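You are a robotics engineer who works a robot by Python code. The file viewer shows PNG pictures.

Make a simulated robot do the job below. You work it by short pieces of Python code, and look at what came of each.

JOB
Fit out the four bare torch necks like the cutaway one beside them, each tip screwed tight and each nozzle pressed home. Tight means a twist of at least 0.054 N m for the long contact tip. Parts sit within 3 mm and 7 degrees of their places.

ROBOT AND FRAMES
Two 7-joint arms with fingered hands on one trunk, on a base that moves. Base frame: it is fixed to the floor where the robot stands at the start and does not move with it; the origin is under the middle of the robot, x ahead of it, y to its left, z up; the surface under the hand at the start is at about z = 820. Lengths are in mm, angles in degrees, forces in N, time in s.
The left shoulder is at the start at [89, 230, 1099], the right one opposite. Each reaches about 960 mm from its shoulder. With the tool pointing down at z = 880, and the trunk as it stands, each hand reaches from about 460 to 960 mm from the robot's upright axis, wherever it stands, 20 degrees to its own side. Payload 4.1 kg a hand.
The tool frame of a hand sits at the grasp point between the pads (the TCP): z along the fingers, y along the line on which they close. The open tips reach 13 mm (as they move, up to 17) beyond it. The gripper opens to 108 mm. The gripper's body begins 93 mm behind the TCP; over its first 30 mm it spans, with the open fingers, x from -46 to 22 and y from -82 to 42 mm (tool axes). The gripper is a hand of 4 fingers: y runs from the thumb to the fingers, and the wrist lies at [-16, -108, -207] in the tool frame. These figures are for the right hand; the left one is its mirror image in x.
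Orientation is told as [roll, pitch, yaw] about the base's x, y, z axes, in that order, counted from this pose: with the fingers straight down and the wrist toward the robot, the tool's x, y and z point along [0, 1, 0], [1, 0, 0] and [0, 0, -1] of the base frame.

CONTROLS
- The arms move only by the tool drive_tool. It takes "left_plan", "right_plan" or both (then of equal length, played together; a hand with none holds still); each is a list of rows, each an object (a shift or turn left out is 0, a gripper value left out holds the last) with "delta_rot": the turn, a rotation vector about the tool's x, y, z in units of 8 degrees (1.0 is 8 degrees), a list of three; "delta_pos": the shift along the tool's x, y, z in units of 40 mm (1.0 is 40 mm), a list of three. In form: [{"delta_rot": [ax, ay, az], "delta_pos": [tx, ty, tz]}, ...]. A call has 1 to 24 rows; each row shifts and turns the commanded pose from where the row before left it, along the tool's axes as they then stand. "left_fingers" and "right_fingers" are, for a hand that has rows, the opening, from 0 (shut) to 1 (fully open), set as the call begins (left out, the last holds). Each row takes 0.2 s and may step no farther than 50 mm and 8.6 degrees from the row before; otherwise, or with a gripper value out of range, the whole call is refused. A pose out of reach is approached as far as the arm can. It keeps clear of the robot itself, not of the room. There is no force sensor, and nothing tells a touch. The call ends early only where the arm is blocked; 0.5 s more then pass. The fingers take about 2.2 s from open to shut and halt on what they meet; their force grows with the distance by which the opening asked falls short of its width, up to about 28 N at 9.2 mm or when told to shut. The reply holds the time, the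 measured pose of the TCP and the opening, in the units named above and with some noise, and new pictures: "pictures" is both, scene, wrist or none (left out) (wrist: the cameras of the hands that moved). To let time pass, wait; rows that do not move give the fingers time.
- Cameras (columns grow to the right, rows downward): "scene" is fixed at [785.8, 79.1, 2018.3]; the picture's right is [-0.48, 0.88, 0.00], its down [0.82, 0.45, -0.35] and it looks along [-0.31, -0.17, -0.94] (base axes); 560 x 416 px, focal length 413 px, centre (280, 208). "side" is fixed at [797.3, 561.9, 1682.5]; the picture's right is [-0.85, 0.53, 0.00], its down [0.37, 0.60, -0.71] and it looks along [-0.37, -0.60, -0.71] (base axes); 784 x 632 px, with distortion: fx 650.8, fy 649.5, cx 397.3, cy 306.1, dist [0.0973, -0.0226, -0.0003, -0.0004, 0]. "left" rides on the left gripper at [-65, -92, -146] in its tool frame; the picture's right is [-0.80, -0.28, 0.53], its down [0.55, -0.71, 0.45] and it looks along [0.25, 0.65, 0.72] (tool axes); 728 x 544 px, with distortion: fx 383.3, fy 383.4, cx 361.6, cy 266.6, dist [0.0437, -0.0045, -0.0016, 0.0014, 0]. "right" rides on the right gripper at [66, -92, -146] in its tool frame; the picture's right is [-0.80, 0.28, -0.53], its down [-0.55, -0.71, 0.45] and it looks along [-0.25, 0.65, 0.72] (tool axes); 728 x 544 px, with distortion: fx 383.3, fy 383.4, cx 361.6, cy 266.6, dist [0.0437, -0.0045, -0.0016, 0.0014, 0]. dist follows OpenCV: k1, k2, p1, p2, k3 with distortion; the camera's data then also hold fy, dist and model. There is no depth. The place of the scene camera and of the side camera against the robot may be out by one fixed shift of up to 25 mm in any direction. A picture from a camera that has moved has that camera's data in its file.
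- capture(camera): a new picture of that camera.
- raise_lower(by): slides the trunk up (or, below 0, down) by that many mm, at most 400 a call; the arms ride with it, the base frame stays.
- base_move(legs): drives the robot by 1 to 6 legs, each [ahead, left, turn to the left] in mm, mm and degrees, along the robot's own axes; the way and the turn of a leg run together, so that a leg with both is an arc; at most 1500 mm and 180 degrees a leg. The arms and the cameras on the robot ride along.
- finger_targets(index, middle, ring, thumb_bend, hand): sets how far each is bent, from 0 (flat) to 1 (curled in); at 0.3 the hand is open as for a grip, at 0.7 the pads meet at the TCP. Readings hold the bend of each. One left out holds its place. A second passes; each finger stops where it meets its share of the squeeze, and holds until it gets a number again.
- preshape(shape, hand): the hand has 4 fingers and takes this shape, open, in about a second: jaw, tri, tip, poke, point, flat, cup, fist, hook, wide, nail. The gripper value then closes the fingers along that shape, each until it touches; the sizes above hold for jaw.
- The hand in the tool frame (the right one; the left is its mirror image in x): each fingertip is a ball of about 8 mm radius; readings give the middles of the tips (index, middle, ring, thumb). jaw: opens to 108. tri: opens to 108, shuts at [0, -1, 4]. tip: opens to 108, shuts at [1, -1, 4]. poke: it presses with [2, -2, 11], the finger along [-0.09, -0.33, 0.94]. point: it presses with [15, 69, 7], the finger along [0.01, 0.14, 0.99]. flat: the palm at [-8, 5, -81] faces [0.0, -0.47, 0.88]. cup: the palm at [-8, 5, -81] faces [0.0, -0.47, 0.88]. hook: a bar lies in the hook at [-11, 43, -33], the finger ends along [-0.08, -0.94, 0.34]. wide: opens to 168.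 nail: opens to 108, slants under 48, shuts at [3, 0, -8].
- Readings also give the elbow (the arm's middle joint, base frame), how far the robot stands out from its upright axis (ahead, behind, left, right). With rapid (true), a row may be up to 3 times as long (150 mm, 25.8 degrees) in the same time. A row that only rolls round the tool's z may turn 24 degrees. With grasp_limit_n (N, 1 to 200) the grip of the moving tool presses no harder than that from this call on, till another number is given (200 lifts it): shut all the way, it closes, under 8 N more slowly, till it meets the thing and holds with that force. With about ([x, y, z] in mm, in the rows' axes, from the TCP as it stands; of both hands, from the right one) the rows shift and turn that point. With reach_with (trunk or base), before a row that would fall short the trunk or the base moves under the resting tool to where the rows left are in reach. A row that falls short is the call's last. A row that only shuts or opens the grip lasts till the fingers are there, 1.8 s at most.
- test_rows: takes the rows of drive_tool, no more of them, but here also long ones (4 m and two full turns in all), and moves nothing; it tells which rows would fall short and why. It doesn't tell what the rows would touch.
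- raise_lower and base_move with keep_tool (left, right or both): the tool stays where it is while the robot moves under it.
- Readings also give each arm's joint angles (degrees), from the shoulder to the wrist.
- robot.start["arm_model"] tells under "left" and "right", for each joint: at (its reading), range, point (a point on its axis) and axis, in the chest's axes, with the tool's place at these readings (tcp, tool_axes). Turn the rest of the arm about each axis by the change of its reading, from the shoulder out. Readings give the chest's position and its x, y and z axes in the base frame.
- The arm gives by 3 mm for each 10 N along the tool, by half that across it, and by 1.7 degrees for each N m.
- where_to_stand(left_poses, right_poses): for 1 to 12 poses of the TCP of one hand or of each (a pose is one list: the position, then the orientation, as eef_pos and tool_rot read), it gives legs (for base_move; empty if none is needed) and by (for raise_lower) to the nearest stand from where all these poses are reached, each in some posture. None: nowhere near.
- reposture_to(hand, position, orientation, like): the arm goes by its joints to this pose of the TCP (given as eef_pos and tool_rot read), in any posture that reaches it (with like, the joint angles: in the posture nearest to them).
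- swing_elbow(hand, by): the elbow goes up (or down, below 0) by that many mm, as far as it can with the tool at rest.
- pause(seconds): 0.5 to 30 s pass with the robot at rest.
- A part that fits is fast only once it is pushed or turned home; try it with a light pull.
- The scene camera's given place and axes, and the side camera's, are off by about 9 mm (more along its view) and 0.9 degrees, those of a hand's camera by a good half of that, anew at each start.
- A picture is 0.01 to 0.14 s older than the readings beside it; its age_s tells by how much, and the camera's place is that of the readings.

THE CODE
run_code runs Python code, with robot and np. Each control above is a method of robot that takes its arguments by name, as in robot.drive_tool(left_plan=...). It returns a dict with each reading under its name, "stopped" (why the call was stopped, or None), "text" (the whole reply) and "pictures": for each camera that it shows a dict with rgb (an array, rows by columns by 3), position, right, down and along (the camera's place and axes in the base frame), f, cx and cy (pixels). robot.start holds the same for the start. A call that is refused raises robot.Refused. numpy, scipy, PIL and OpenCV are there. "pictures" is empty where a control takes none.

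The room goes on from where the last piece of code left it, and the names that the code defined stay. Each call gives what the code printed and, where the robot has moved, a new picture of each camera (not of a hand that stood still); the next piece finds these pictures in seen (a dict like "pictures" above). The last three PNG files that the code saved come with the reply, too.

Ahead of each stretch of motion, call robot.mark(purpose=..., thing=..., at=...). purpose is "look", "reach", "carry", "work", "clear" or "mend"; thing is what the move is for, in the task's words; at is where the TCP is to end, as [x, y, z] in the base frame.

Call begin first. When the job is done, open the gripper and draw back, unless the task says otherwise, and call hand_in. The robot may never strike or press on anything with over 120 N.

Request:
begin()

```text
The code runs in /workdir/runs/start0.
time_s: 0.0
left_eef_pos: [623.3, -93.0, 1198.0]
left_tool_rot: [0.1, 0.1, 0.1]
left_grip_width: 107.6
left_shape: jaw
left_bend: [0.3, 0.3, 0.3, 0.3]
left_fingertips: [[-8.7, 60.9, 4.8], [10.0, 61.3, 4.1], [28.0, 62.4, -0.5], [7.1, -61.2, 2.2]]
left_joint angles: [118.8, 30.0, -65.4, 64.4, -99.4, 95.5, -120.7]
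left_elbow: [414.9, 226.8, 1301.4]
right_eef_pos: [462.2, -510.7, 1190.3]
right_tool_rot: [0.1, 0.1, 0.0]
right_grip_width: 107.8
right_shape: jaw
right_bend: [0.3, 0.3, 0.3, 0.3]
right_fingertips: [[9.0, 61.1, 4.3], [-10.0, 62.0, 4.2], [-27.5, 62.1, -0.1], [-7.1, -60.6, 2.1]]
right_joint angles: [46.2, 123.6, -17.4, 111.7, 115.8, -72.2, 23.3]
right_elbow: [36.6, -562.9, 1269.0]
trunk travel left (down, up): [-575.0, 365.0]
robot x, y, heading: [-1.7, -1.6, -0.0]
stands out: [704.0, 289.0, 309.0, 649.0]
chest position: [2.1, -2.8, 1068.5]
chest axes: [[1.0, 0.0, -0.0032], [0.0, 1.0, 0.0022], [0.0032, -0.0022, 1.0]]
at 0 s; pictures: scene, right, left, side
```

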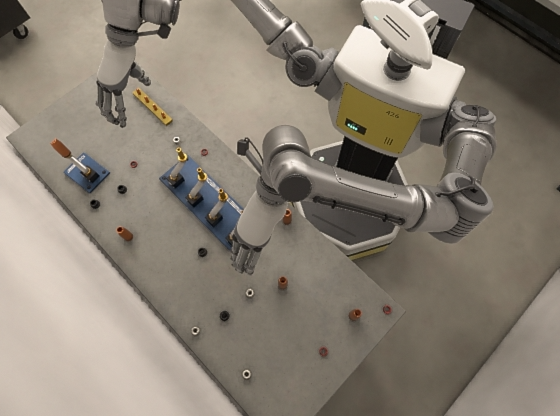

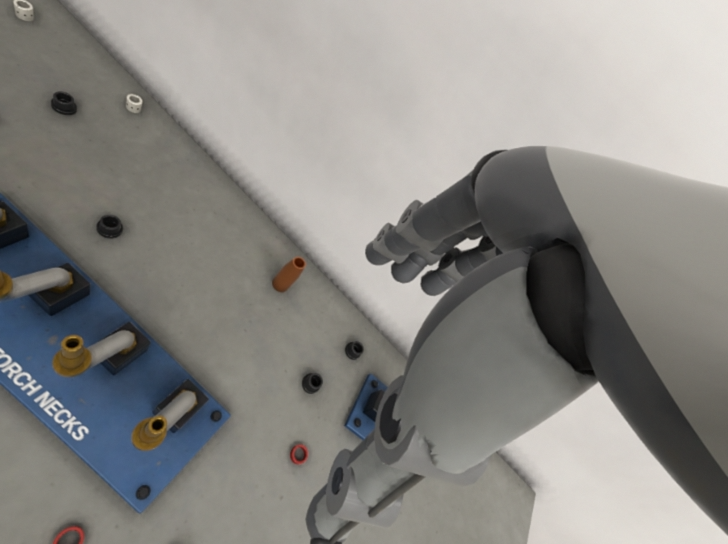

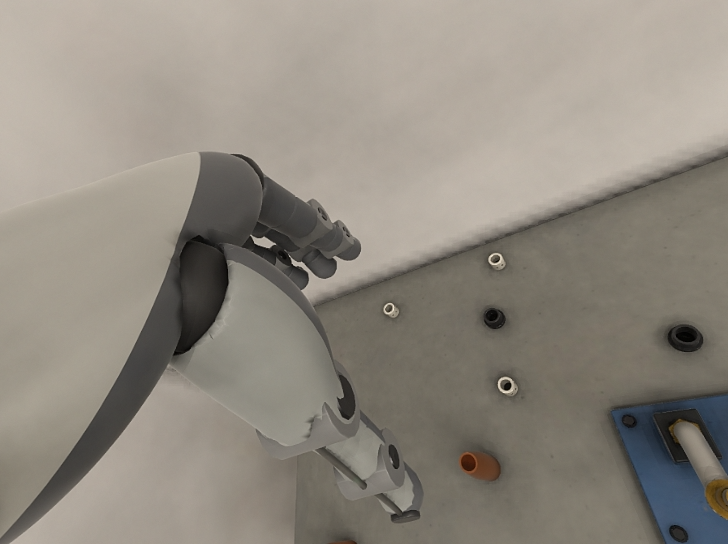

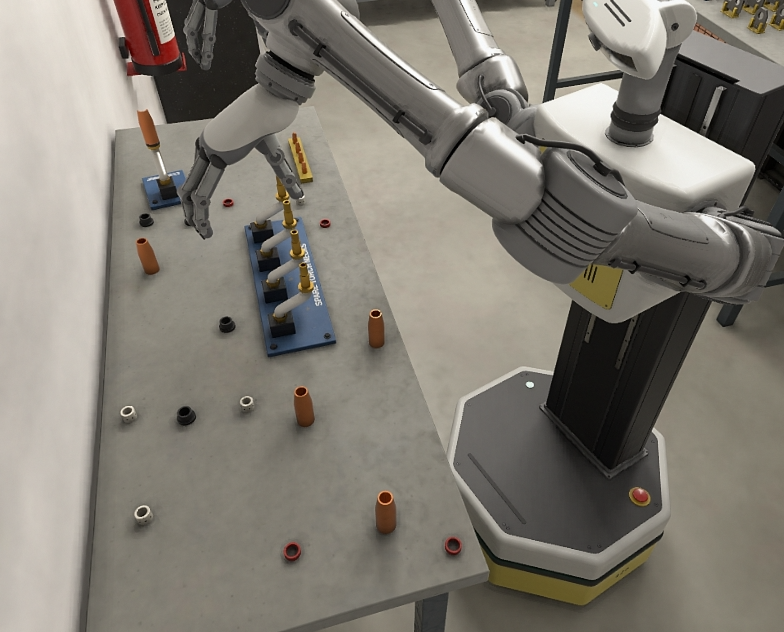

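```python
import os, json
from PIL import Image
import cv2
print(os.getcwd(), os.listdir('.'))
S=robot.start
print(S.keys())
for k,v in S['pictures'].items():
    print(k,{a:(b if a!='rgb' else b.shape) for a,b in v.items()})
print(S['arm_model'])
def crop(p,x0,y0,x1,y1,s,name):
    im=Image.fromarray(p['rgb'][y0:y1,x0:x1]).resize(((x1-x0)*s,(y1-y0)*s),Image.BICUBIC); im.save(name)
P=S['pictures']
crop(P['side'],110,90,350,370,4,'a.png')
crop(P['scene'],30,70,270,290,5,'b.png')
crop(P['right'],0,180,420,544,3,'c.png')
```

```text
/workdir/runs/start0 ['now.json', '.link', '.new', '.mark', '.shown', 'printed.txt', 'pics']
dict_keys(['stopped', 'text', 'time_s', 'left_eef_pos', 'left_tool_rot', 'left_grip_width', 'left_shape', 'left_bend', 'left_fingertips', 'left_joint angles', 'left_elbow', 'right_eef_pos', 'right_tool_rot', 'right_grip_width', 'right_shape', 'right_bend', 'right_fingertips', 'right_joint angles', 'right_elbow', 'trunk travel left (down, up)', 'robot x, y, heading', 'stands out', 'chest position', 'chest axes', 'pictures', 'arm_model'])
scene {'position': array([ 785.8,   79.1, 2018.3]), 'right': array([-0.4782,  0.8782,  0.    ]), 'down': array([ 0.8226,  0.4479, -0.3504]), 'along': array([-0.3078, -0.1676, -0.9366]), 'f': 413.2, 'cx': 280.0, 'cy': 208.0, 'age_s': 0.069, 'rgb': (416, 560, 3)}
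right {'position': array([ 371.4, -446.6, 1336. ]), 'right': array([ 0.2845, -0.798 ,  0.5312]), 'down': array([-0.7055, -0.5494, -0.4476]), 'along': array([ 0.6491, -0.2475, -0.7193]), 'f': 383.3, 'cx': 361.6, 'cy': 266.6, 'fy': 383.4, 'dist': array([ 0.0437, -0.0045, -0.0016,  0.0014,  0.    ]), 'model': 'radial', 'age_s': 0.07, 'rgb': (544, 728, 3)}
left {'position': array([ 530.3, -158.1, 1343.9]), 'right': array([-0.2825, -0.7978, -0.5328]), 'down': array([-0.7062,  0.5489, -0.4474]), 'along': array([ 0.6493,  0.2498, -0.7184]), 'f': 383.3, 'cx': 361.6, 'cy': 266.6, 'fy': 383.4, 'dist': array([ 0.0437, -0.0045, -0.0016,  0.0014,  0.    ]), 'model': 'radial', 'age_s': 0.08, 'rgb': (544, 728, 3)}
side {'position': array([ 797.3,  561.9, 1682.5]), 'right': array([-0.8494,  0.5278,  0.    ]), 'down': array([ 0.3729,  0.6001, -0.7077]), 'along': array([-0.3735, -0.6011, -0.7065]), 'f': 650.8, 'cx': 397.3, 'cy': 306.1, 'fy': 649.5, 'dist': array([ 0.0973, -0.0226, -0.0003, -0.0004,  0.    ]), 'model': 'radial', 'age_s': 0.065, 'rgb': (632, 784, 3)}
{'left': {'at': [118.82, 30.02, -65.38, 64.41, -99.41, 95.51, -120.71], 'range': [[-66.0, 170.0], [-23.0, 147.0], [-147.0, 147.0], [2.0, 144.0], [-164.0, 164.0], [-115.0, 115.0], [-172.0, 172.0]], 'point': [[66.6, 168.0, 0.2], [85.5, 232.1, 30.9], [183.5, 240.6, 90.3], [411.2, 229.6, 234.6], [472.4, 154.8, 287.8], [505.5, -70.4, 340.9], [538.8, -70.6, 297.1]], 'axis': [[0.0009, -0.956, -0.2935], [-0.4847, -0.2571, 0.836], [-0.8527, -0.0743, -0.5172], [0.5219, -0.1677, -0.8364], [-0.3462, 0.8545, -0.3874], [0.6838, 0.5125, 0.5194], [-0.6061, 0.0026, 0.7954]], 'slides': [False, False, False, False, False, False, False], 'tcp': [614.8, -87.3, 134.6], 'tool_axes': [[0.0, 1.0, -0.0033], [1.0, 0.0, 0.0054], [0.0054, -0.0033, -1.0]]},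 'right': {'at': [46.17, 123.63, -17.36, 111.71, 115.84, -72.25, 23.3], 'range': [[-66.0, 170.0], [-23.0, 147.0], [-147.0, 147.0], [2.0, 144.0], [-164.0, 164.0], [-115.0, 115.0], [-172.0, 172.0]], 'point': [[66.6, -163.3, 0.9], [82.2, -234.9, 7.5], [58.6, -333.4, 61.7], [30.8, -561.1, 203.8], [127.9, -545.6, 253.7], [346.0, -520.6, 333.7], [379.4, -520.7, 289.9]], 'axis': [[-0.001, -0.9547, 0.2976], [-0.6903, -0.2147, -0.6909], [-0.2057, -0.8573, 0.4719], [-0.4561, 0.5106, 0.7289], [0.8805, 0.3778, 0.2863], [0.315, -0.9177, 0.2421], [0.6058, -0.002, -0.7956]], 'slides': [False, False, False, False, False, False, False], 'tcp': [455.3, -504.9, 127.2], 'tool_axes': [[-0.0003, 1.0, -0.0027], [1.0, 0.0003, 0.005], [0.005, -0.0027, -1.0]]}}
at 0 s; pictures: a.png, b.png, c.png
```

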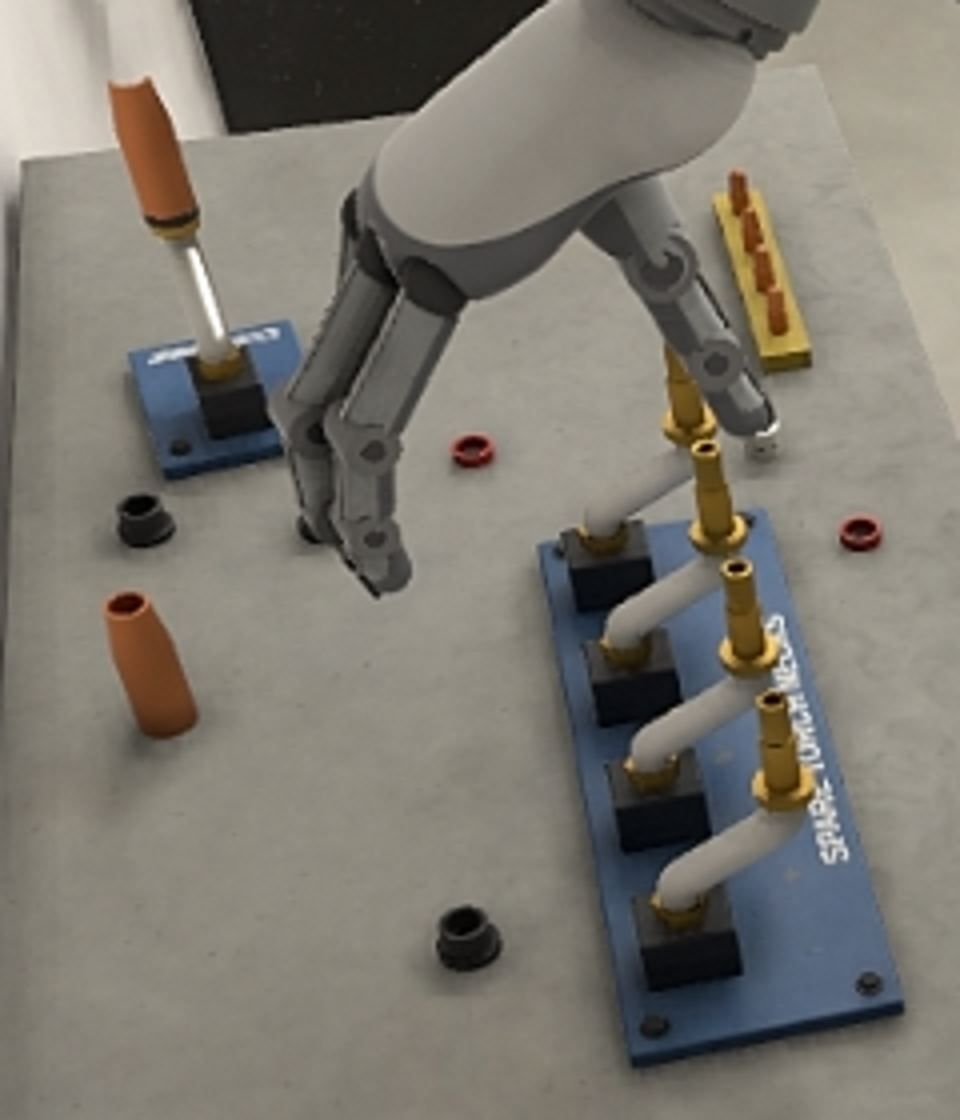

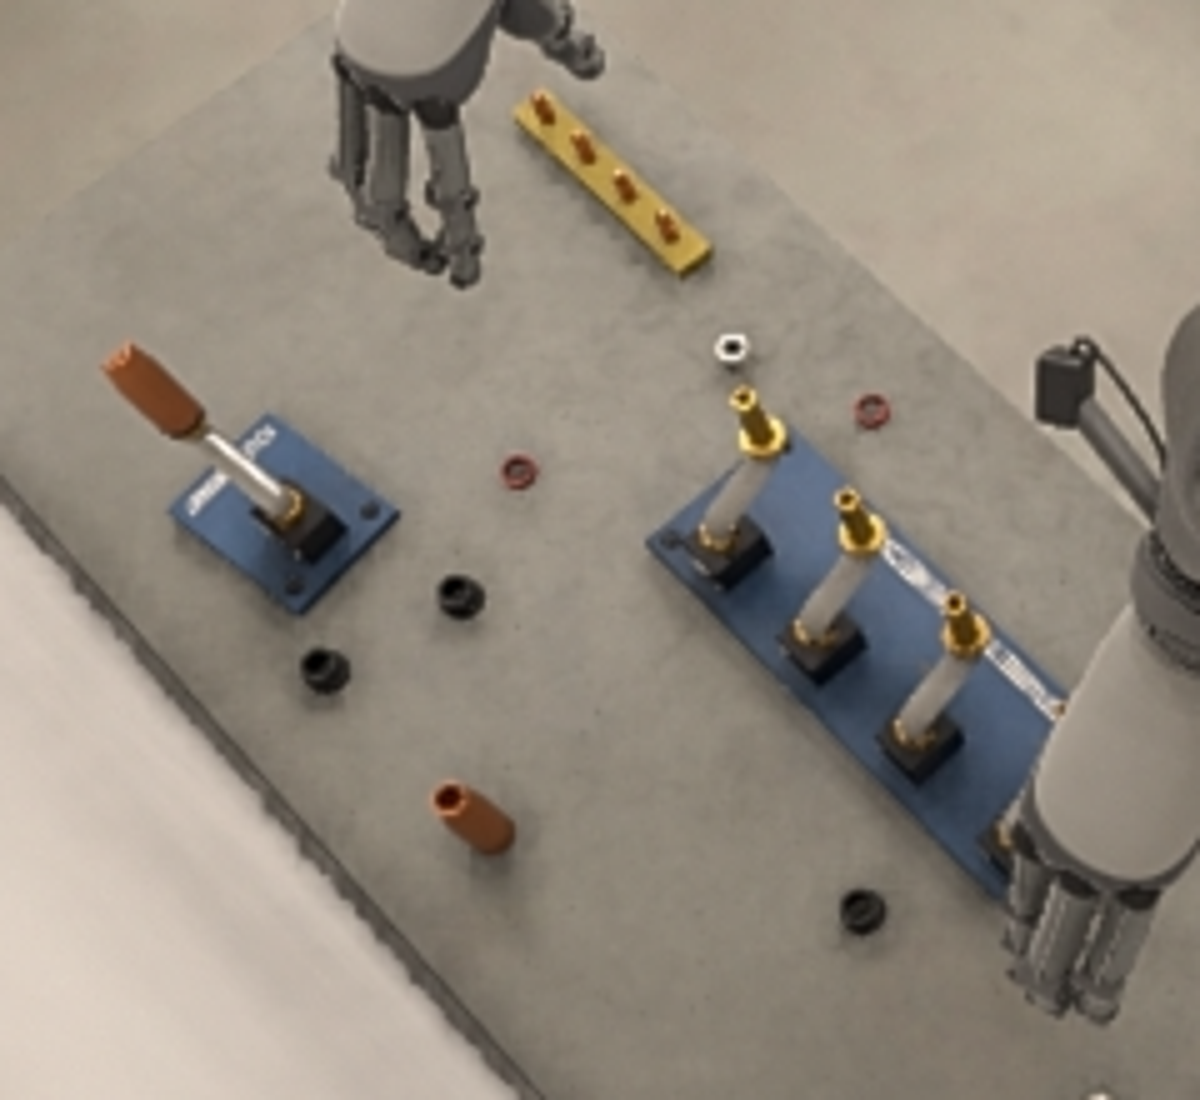

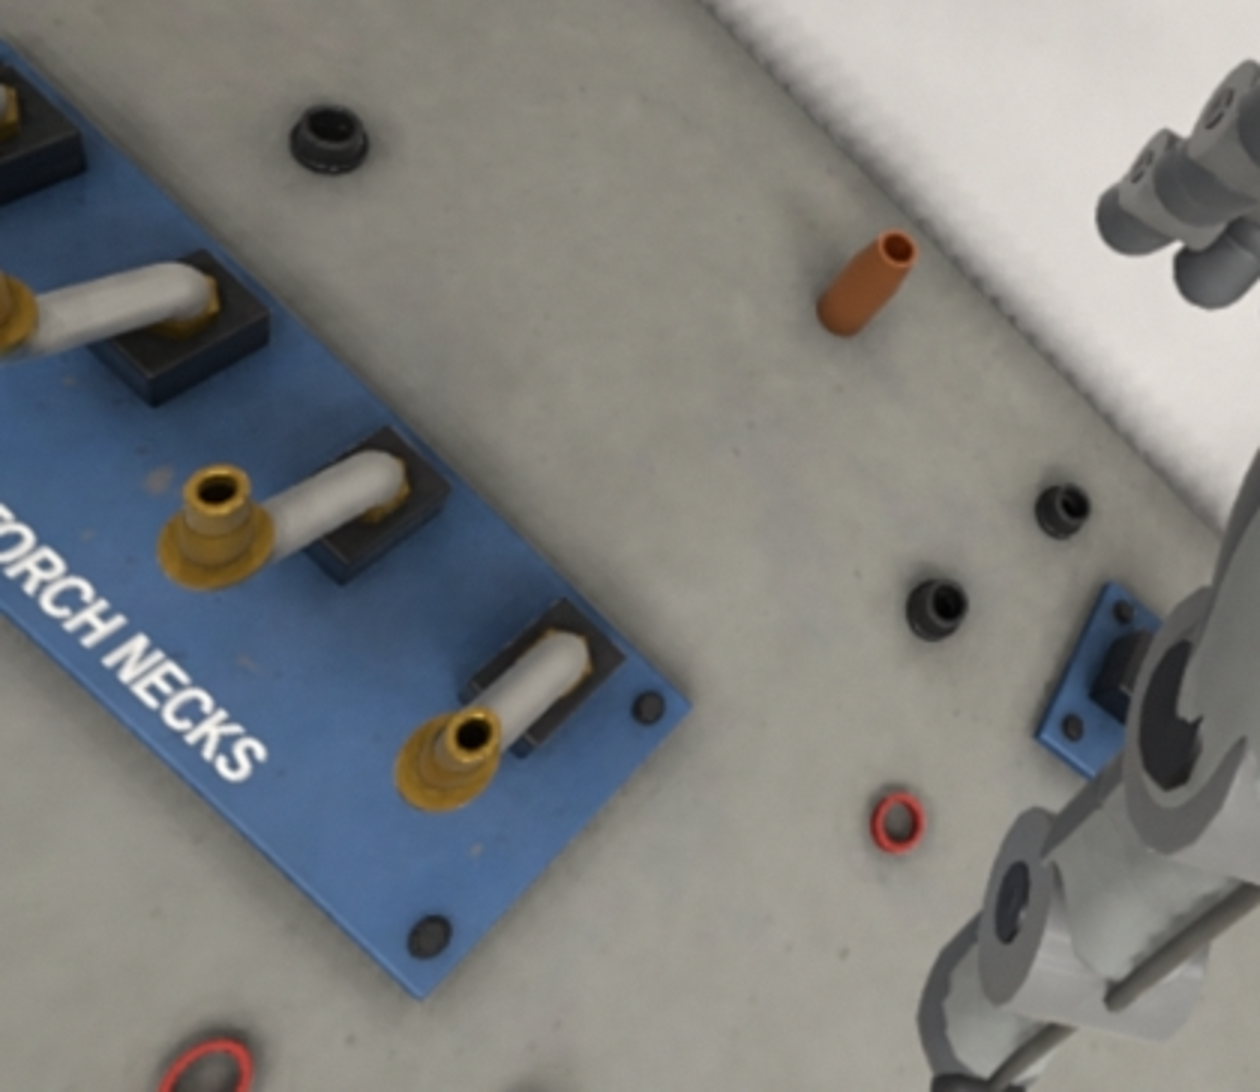

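```python
import time
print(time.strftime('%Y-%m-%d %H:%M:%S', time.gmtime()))
def avg(cam,n=6):
    ps=[robot.capture(camera=cam)['pictures'][cam] for i in range(n)]
    p=dict(ps[-1]); p['rgb']=np.mean([q['rgb'].astype(float) for q in ps],0).round().astype(np.uint8)
    for k in ['position','right','down','along']:
        p[k]=np.mean([q[k] for q in ps],0)
    return p
r=robot.capture(camera='side'); print(r.keys(), r['text'])
A0={c:avg(c) for c in ['scene','side','left','right']}
def crop(p,x0,y0,x1,y1,s,name,grid=None):
    im=cv2.resize(p['rgb'][y0:y1,x0:x1],None,fx=s,fy=s,interpolation=cv2.INTER_CUBIC)
    im=np.ascontiguousarray(im)
    if grid:
        for x in range((x0//grid+1)*grid,x1,grid):
            X=int((x-x0+0.5)*s); cv2.line(im,(X,0),(X,8),(0,255,0),1); cv2.putText(im,str(x),(X-12,20),cv2.FONT_HERSHEY_SIMPLEX,0.4,(0,255,0),1)
        for y in range((y0//grid+1)*grid,y1,grid):
            Y=int((y-y0+0.5)*s); cv2.line(im,(0,Y),(8,Y),(0,255,0),1); cv2.putText(im,str(y),(10,Y+4),cv2.FONT_HERSHEY_SIMPLEX,0.4,(0,255,0),1)
    if name: Image.fromarray(im).save(name)
    return im
crop(A0['side'],90,280,490,600,3,'a.png',20)
crop(A0['scene'],170,180,420,400,5,'b.png',20)
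crop(A0['left'],360,220,728,544,3,'c.png',20)
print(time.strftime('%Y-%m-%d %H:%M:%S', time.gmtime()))
```

```text
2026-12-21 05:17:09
dict_keys(['stopped', 'text', 'taken', 'pictures']) taken
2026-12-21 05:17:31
at 0 s; pictures: a.png, b.png, c.png
```

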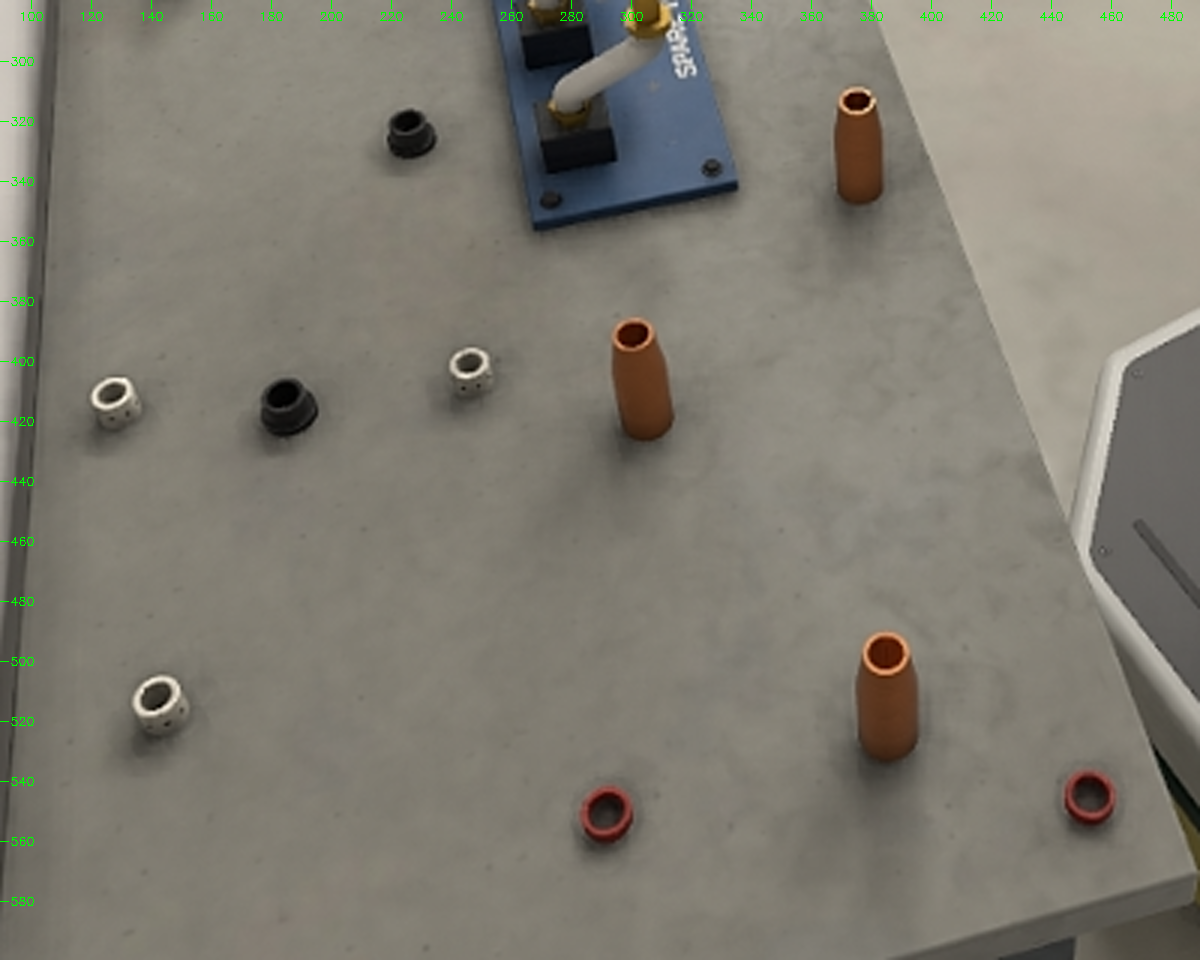

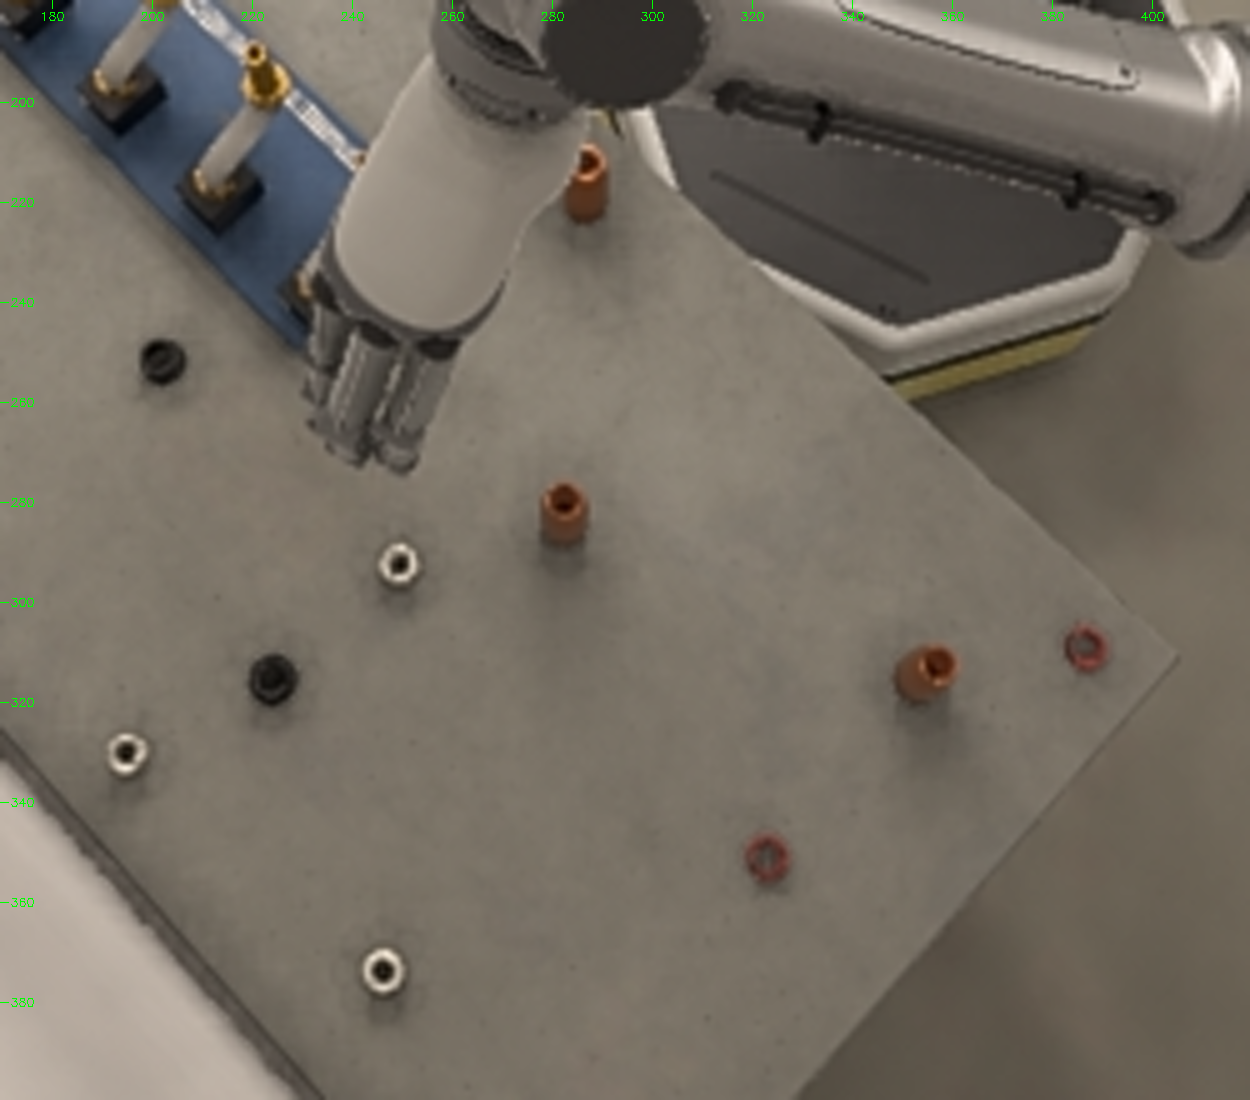

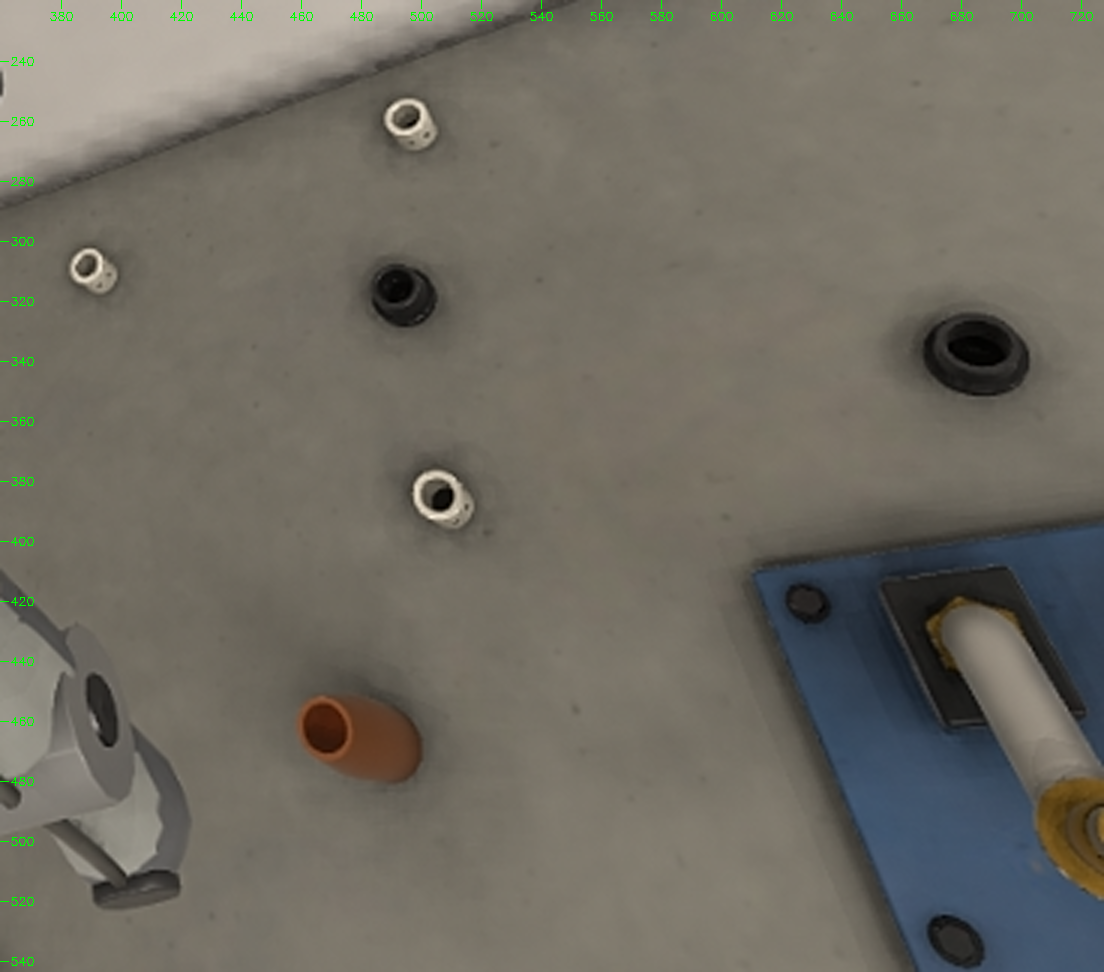

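```python
crop(A0['side'],110,90,350,330,5,'a.png',20)
crop(A0['scene'],30,70,270,270,5,'b.png',20)
crop(A0['right'],0,0,400,544,3,'c.png',20)
```

```text
at 0 s; pictures: a.png, b.png, c.png
```

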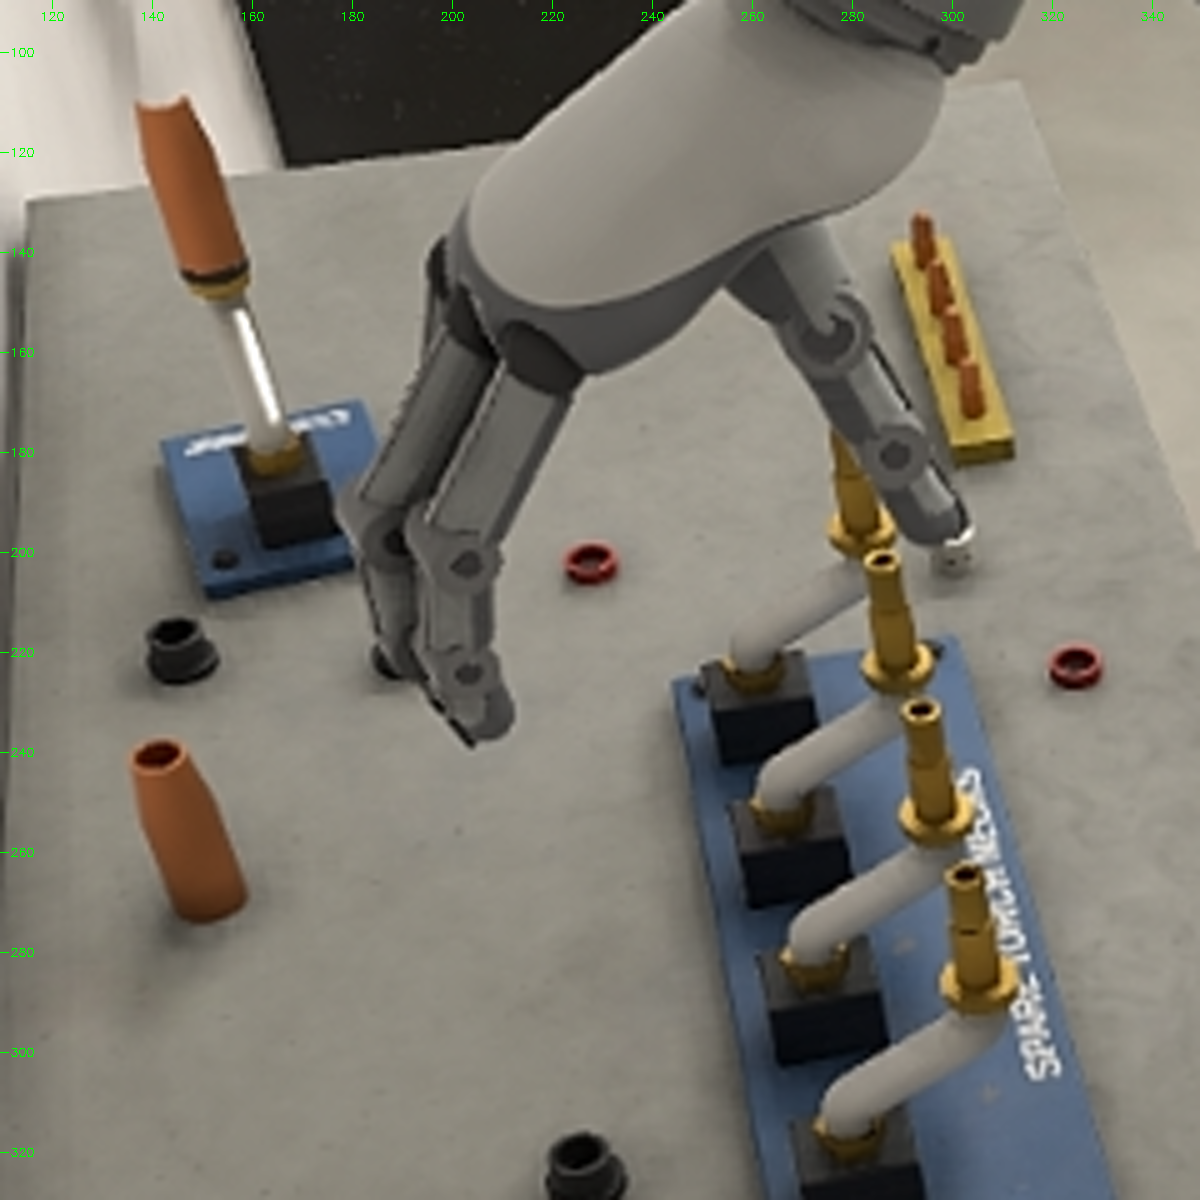

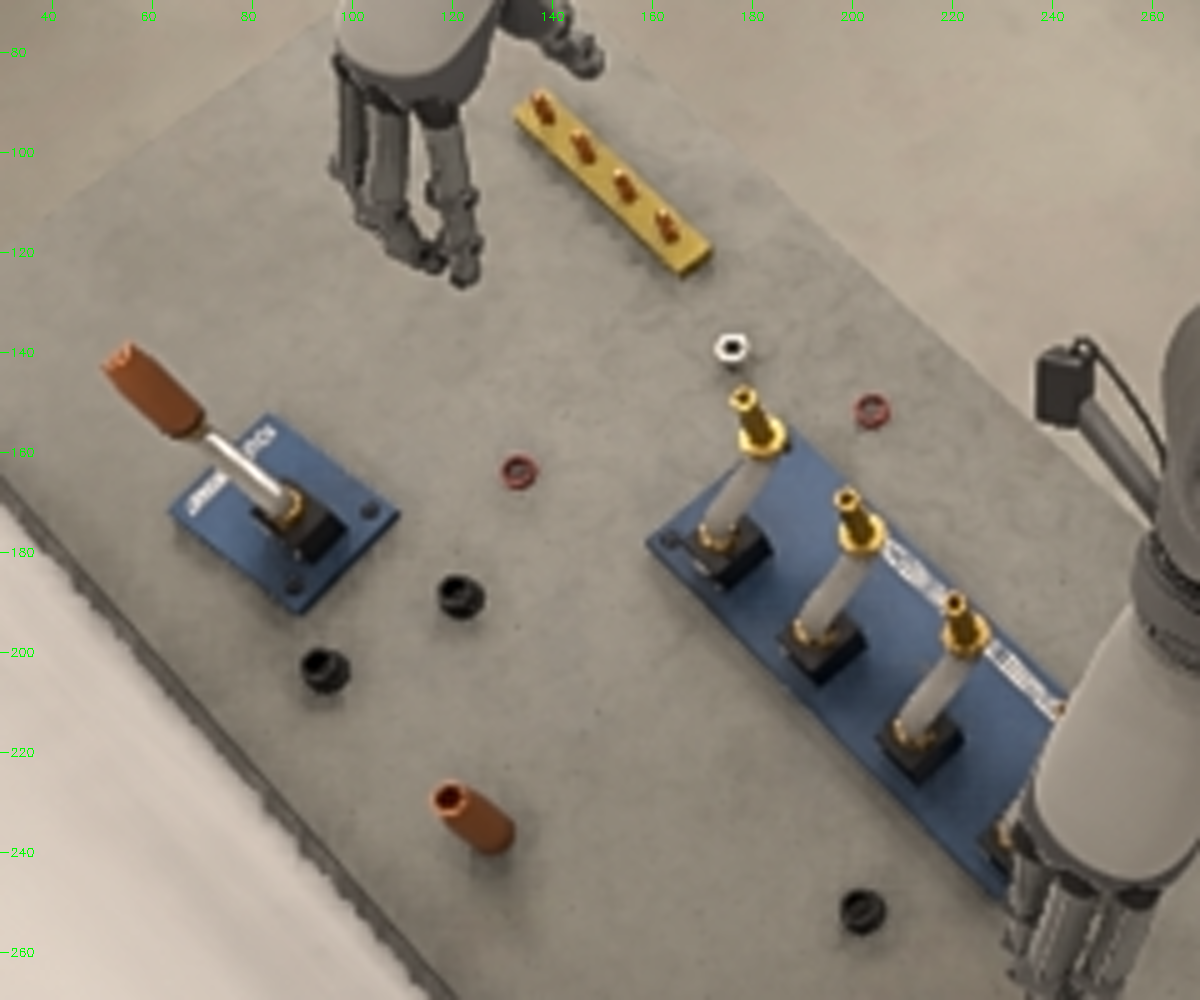

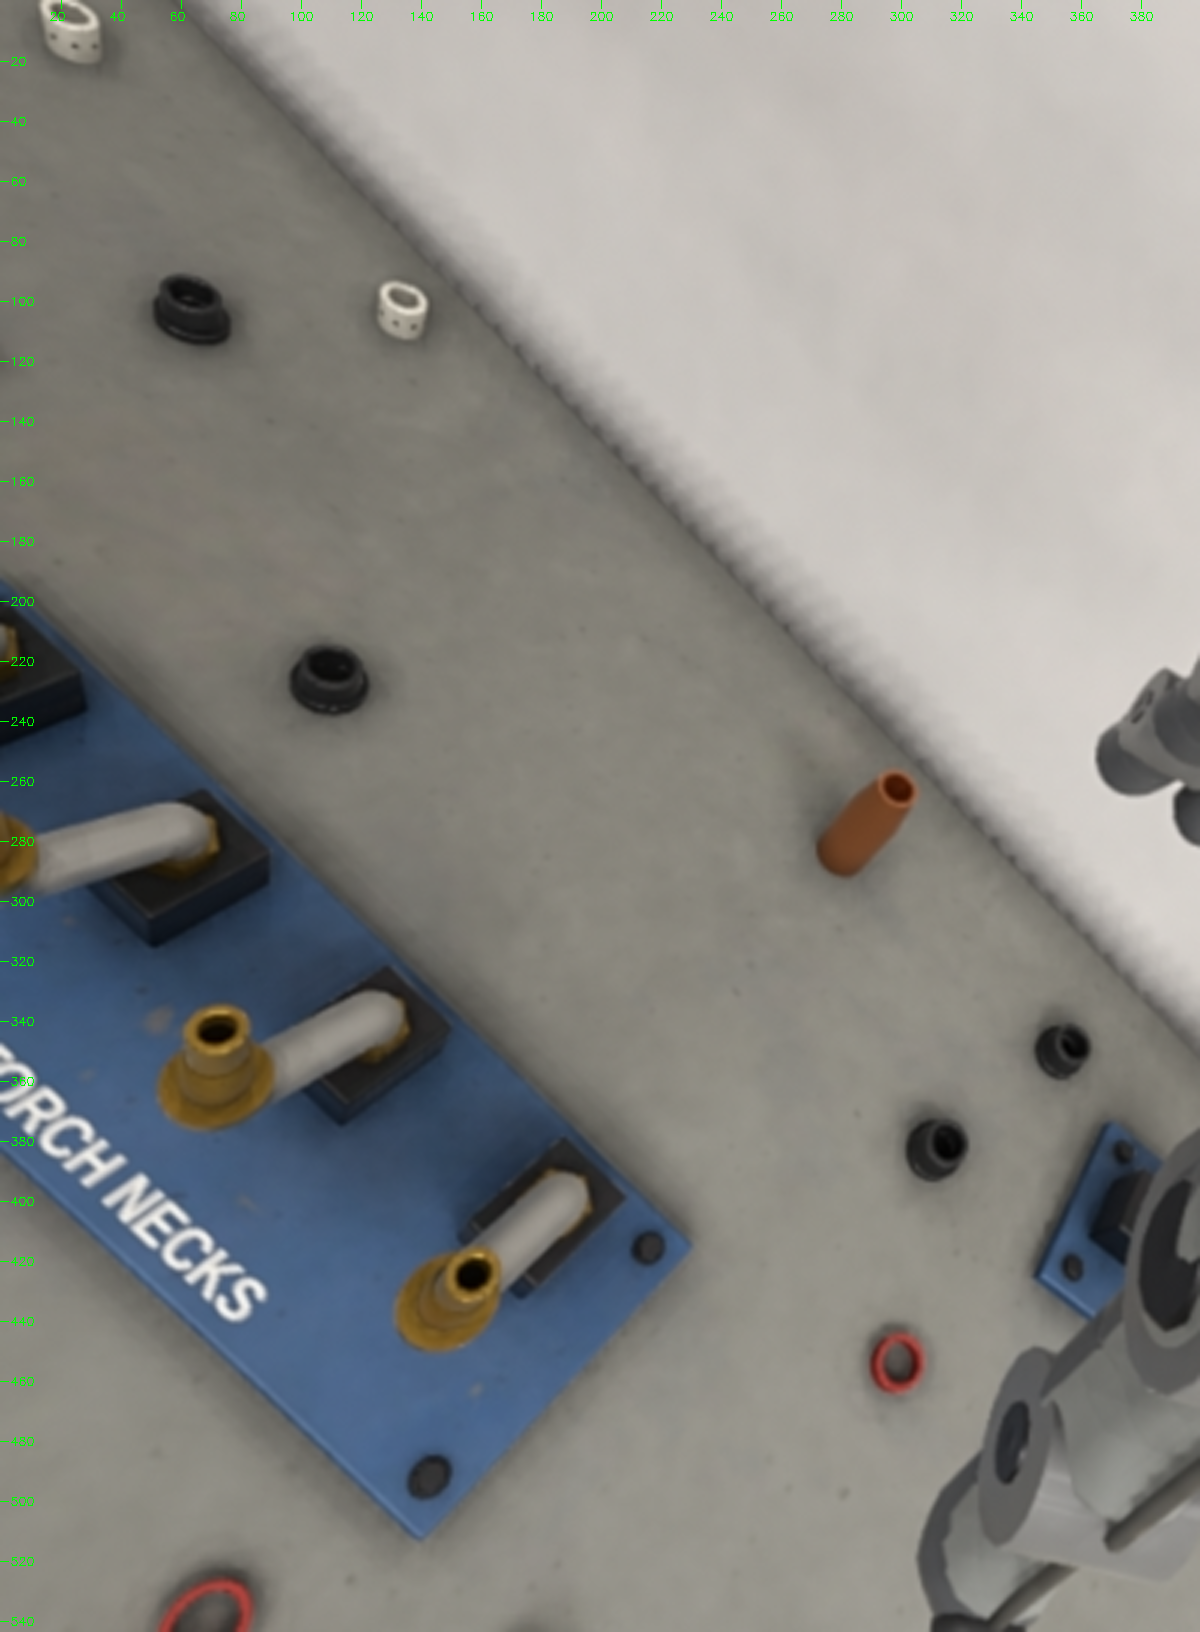

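```python
lib = r'''
import numpy as np, cv2, time, pickle
from PIL import Image
from scipy.spatial.transform import Rotation as Rot
from scipy.optimize import least_squares
np.set_printoptions(precision=2,suppress=True,linewidth=160)
R0=np.array([[0,1,0],[1,0,0],[0,0,-1.]]).T
def rpy2R(rpy): return Rot.from_euler('xyz',rpy,degrees=True).as_matrix()@R0
def R2rpy(R): return Rot.from_matrix(R@R0.T).as_euler('xyz',degrees=True)
def rv(v): return Rot.from_rotvec(np.radians(v)).as_matrix()
def camR(p):
    M=np.array([p['right'],p['down'],p['along']],float).T
    u,_,vt=np.linalg.svd(M); return u@vt
def cam_of(p,c=None,e=None):
    R=camR(p); t=np.array(p['position'],float)
    if c is not None:
        t=t+R@c[:3]; R=R@rv(c[3:6])
    if e is not None:
        t=t+e[:3]; R=rv(e[3:6])@R
    return dict(R=R,t=t,fx=p['f'],fy=p.get('fy',p['f']),cx=p['cx'],cy=p['cy'],dist=np.array(p.get('dist',np.zeros(5)),float))
def proj(C,X):
    X=np.asarray(X,float); q=(X-C['t'])@C['R']
    x=q[...,0]/q[...,2]; y=q[...,1]/q[...,2]
    k1,k2,p1,p2,k3=C['dist']; r2=x*x+y*y; d=1+k1*r2+k2*r2*r2+k3*r2**3
    xd=x*d+2*p1*x*y+p2*(r2+2*x*x); yd=y*d+p1*(r2+2*y*y)+2*p2*x*y
    return np.stack([C['fx']*xd+C['cx'],C['fy']*yd+C['cy']],-1)
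def ray(C,uv):
    K=np.array([[C['fx'],0,C['cx']],[0,C['fy'],C['cy']],[0,0,1]])
    n=cv2.undistortPointsIter(np.array(uv,float).reshape(-1,1,2),K,C['dist'],None,None,(3,50,1e-10)).reshape(-1,2)
    d=np.c_[n,np.ones(len(n))]@C['R'].T; d/=np.linalg.norm(d,axis=1)[:,None]
    return d[0] if np.ndim(uv)==1 else d
def onz(C,uv,z):
    d=ray(C,uv); return C['t']+d*((z-C['t'][2])/d[...,2])[...,None]
def tri(obs):
    A=np.zeros((3,3));b=np.zeros(3)
    for C,uv in obs:
        d=ray(C,uv);M=np.eye(3)-np.outer(d,d);A+=M;b+=M@C['t']
    return np.linalg.solve(A,b)
def uc(x0,y0,s,D): return {k:np.array([x0+(v[0]+.5)/s-.5,y0+(v[1]+.5)/s-.5]) for k,v in D.items()}
'''
open('lib.py','w').write(lib); exec(lib)
OBS=[]  # (camname, pic, dict)
side={**uc(110,90,5,dict(N2=(882,560),N3=(921,710),N4=(964,875),Z1=(158,755),I2=(176,630),R2=(591,560),R1=(1075,663),T4=(922,218),T3=(938,265),T2=(953,315),T1=(968,367),pc1=(672,683),pc2=(955,634),mc3=(160,440),mc4=(362,400),mc2=(207,590),ms2=(225,558),ps1=(699,688),ps2=(935,650))),
      **uc(90,280,3,dict(I3=(408,120),Z2=(856,100),Z3=(632,333),Z4=(885,653),D2=(470,363),D3=(113,392),D4=(157,695),I4=(286,393),R3=(606,811),R4=(1090,794),ps3=(551,199),ps4=(711,166),pc3=(533,222),pc4=(737,182)))}
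scene={**uc(30,70,5,dict(N1=(743,398),N2=(847,500),N3=(954,603),Z1=(450,798),I1=(457,593),I2=(320,665),I3=(861,908),R1=(872,410),R2=(519,471),D1=(731,346),ms1=(371,511),ms2=(294,584),ps1=(670,541),pc1=(646,542),mc1=(400,513),mc2=(299,612),mc3=(170,511),mc4=(270,412),T4=(539,97),T3=(579,137),T2=(621,177),T1=(663,217))),
       **uc(170,180,5,dict(Z2=(588,160),Z3=(565,498),Z4=(939,663),D2=(399,562),D3=(126,751),D4=(383,971),I4=(272,677),R3=(767,858),R4=(1086,647)))}
right=uc(0,0,3,dict(D3=(403,297),D2=(68,13),I4=(189,293),I3=(329,664),Z1=(897,789),I1=(946,1143),I2=(1072,1046),R2=(899,1362),N1=(473,1275),N2=(217,1030),ps1=(649,1247),ps2=(430,1476),ms2=(1124,1152),ms1=(1073,1267),pc1=(692,1245),pc2=(421,1537),mc2=(1112,1123),mc1=(1037,1273)))
left=uc(360,220,3,dict(D3=(405,116),D4=(87,265),I4=(396,285),D2=(436,492),Z3=(325,727),I3=(975,347),ps3=(808,603),ps4=(956,940),pc3=(753,573)))
OBS=[('side',A0['side'],side),('scene',A0['scene'],scene),('right',A0['right'],right),('left',A0['left'],left)]
CAMS=['scene','side','left','right']
CAL={c:np.zeros(6) for c in CAMS}; PT={}
def BA(verbose=True):
    names=sorted({k for _,_,o in OBS for k in o})
    X0=[]
    for k in names:
        ob=[(cam_of(p,CAL[c]),o[k]) for c,p,o in OBS if k in o]
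        X0.append(PT[k] if k in PT else (tri(ob) if len(ob)>1 else onz(*ob[0],835.)))
    X0=np.array(X0); idx={k:i for i,k in enumerate(names)}
    groups=sorted({k[0] if k[0].isupper() else k[:2] for k in names})
    def un(x): return {c:x[6*i:6*i+6] for i,c in enumerate(CAMS)}, x[24:24+6*len(OBS)].reshape(-1,6), x[24+6*len(OBS):].reshape(-1,3)
    def f(x):
        cal,E,X=un(x); r=[]
        for (c,p,o),e in zip(OBS,E):
            C=cam_of(p,cal[c],e); ks=list(o)
            r.append(((proj(C,X[[idx[k] for k in ks]])-np.array([o[k] for k in ks]))/0.4).ravel())
            r.append(e/(np.array([.4,.4,.4,.08,.08,.08]) if c in('left','right') else 1e-3))
        for c in CAMS: r.append(cal[c]/(np.array([15,15,15,.7,.7,.7]) if c in('scene','side') else np.array([3,3,3,.4,.4,.4])))
        for g in groups:
            if g in 'NZIRDT' or g in ('pc','ps','mc','ms'):
                z=X[[idx[k] for k in names if k.startswith(g)],2]; r.append((z-z.mean())/0.2)
        return np.concatenate(r)
    x0=np.r_[np.concatenate([CAL[c] for c in CAMS]),np.zeros(6*len(OBS)),X0.ravel()]
    s=least_squares(f,x0,loss='soft_l1',f_scale=2,x_scale='jac')
    cal,E,X=un(s.x); CAL.update(cal); PT.update({k:X[i] for k,i in idx.items()})
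    if verbose:
        print({c:CAL[c] for c in CAMS})
        for (c,p,o),e in zip(OBS,E):
            C=cam_of(p,CAL[c],e); rr={k:np.linalg.norm(proj(C,PT[k])-o[k]) for k in o}
            print(c,'rms %.2f'%np.sqrt(np.mean(np.square(list(rr.values())))),e,{k:round(v,1) for k,v in rr.items() if v>1})
        for k in names: print(k,PT[k])
    return E
BA()
```

```text
{'scene': array([-1.38, 10.72, -2.34,  0.06, -0.8 ,  0.22]), 'side': array([-3.19, 10.33, -0.07,  0.1 , -0.34,  0.22]), 'left': array([-0.43,  0.61, -4.  , -0.45,  0.09,  0.44]), 'right': array([-0.42, -0.3 ,  2.99,  0.19, -0.11,  0.29])}
side rms 0.40 [ 0.  0. -0. -0. -0.  0.] {'D2': np.float64(1.4)}
scene rms 0.31 [ 0.  0. -0. -0. -0.  0.] {}
right rms 26.78 [ 0.03 -0.   -0.04  0.01 -0.01 -0.  ] {'D2': np.float64(113.6)}
left rms 0.41 [-0.04 -0.    0.04  0.01  0.02 -0.  ] {}
D1 [ 366.67 -557.34  841.09]
D2 [682.27 -97.68 841.12]
D3 [ 841.18 -176.74  841.11]
D4 [869.92   2.65 841.05]
I1 [ 592.66 -612.57  840.75]
I2 [ 672.04 -657.26  840.77]
I3 [ 643.   -280.91  840.77]
I4 [ 767.76 -128.81  840.79]
N1 [ 439.65 -460.65  972.35]
N2 [ 465.16 -373.72  972.34]
N3 [ 491.05 -287.36  972.34]
N4 [ 516.56 -201.39  972.34]
R1 [ 358.15 -456.65  828.5 ]
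R2 [ 503.77 -633.8   828.5 ]
R3 [721.36 155.92 828.51]
R4 [535.7  263.28 828.5 ]
T1 [ 313.55 -641.82  857.84]
T2 [ 300.47 -684.42  857.84]
T3 [ 287.43 -727.47  857.84]
T4 [ 274.81 -770.08  857.84]
Z1 [ 708.95 -505.65  894.6 ]
Z2 [ 435.32 -109.55  894.58]
Z3 [613.22 -27.82 894.57]
Z4 [595.72 188.79 894.56]
mc1 [ 564.19 -682.05  830.75]
mc2 [ 650.58 -696.43  830.74]
mc3 [ 633.57 -814.54  830.77]
mc4 [ 546.17 -801.32  830.75]
ms1 [ 573.   -696.64  835.58]
ms2 [ 637.79 -706.2   835.58]
pc1 [ 507.32 -531.68  830.64]
pc2 [ 393.13 -498.31  830.68]
pc3 [ 611.04 -178.26  830.68]
pc4 [ 498.24 -143.87  830.67]
ps1 [ 499.22 -516.8   833.64]
ps2 [ 407.95 -490.13  833.66]
ps3 [ 595.93 -186.51  833.66]
ps4 [ 506.01 -160.45  833.66]
at 0 s; pictures: none, as the robot has not moved
```

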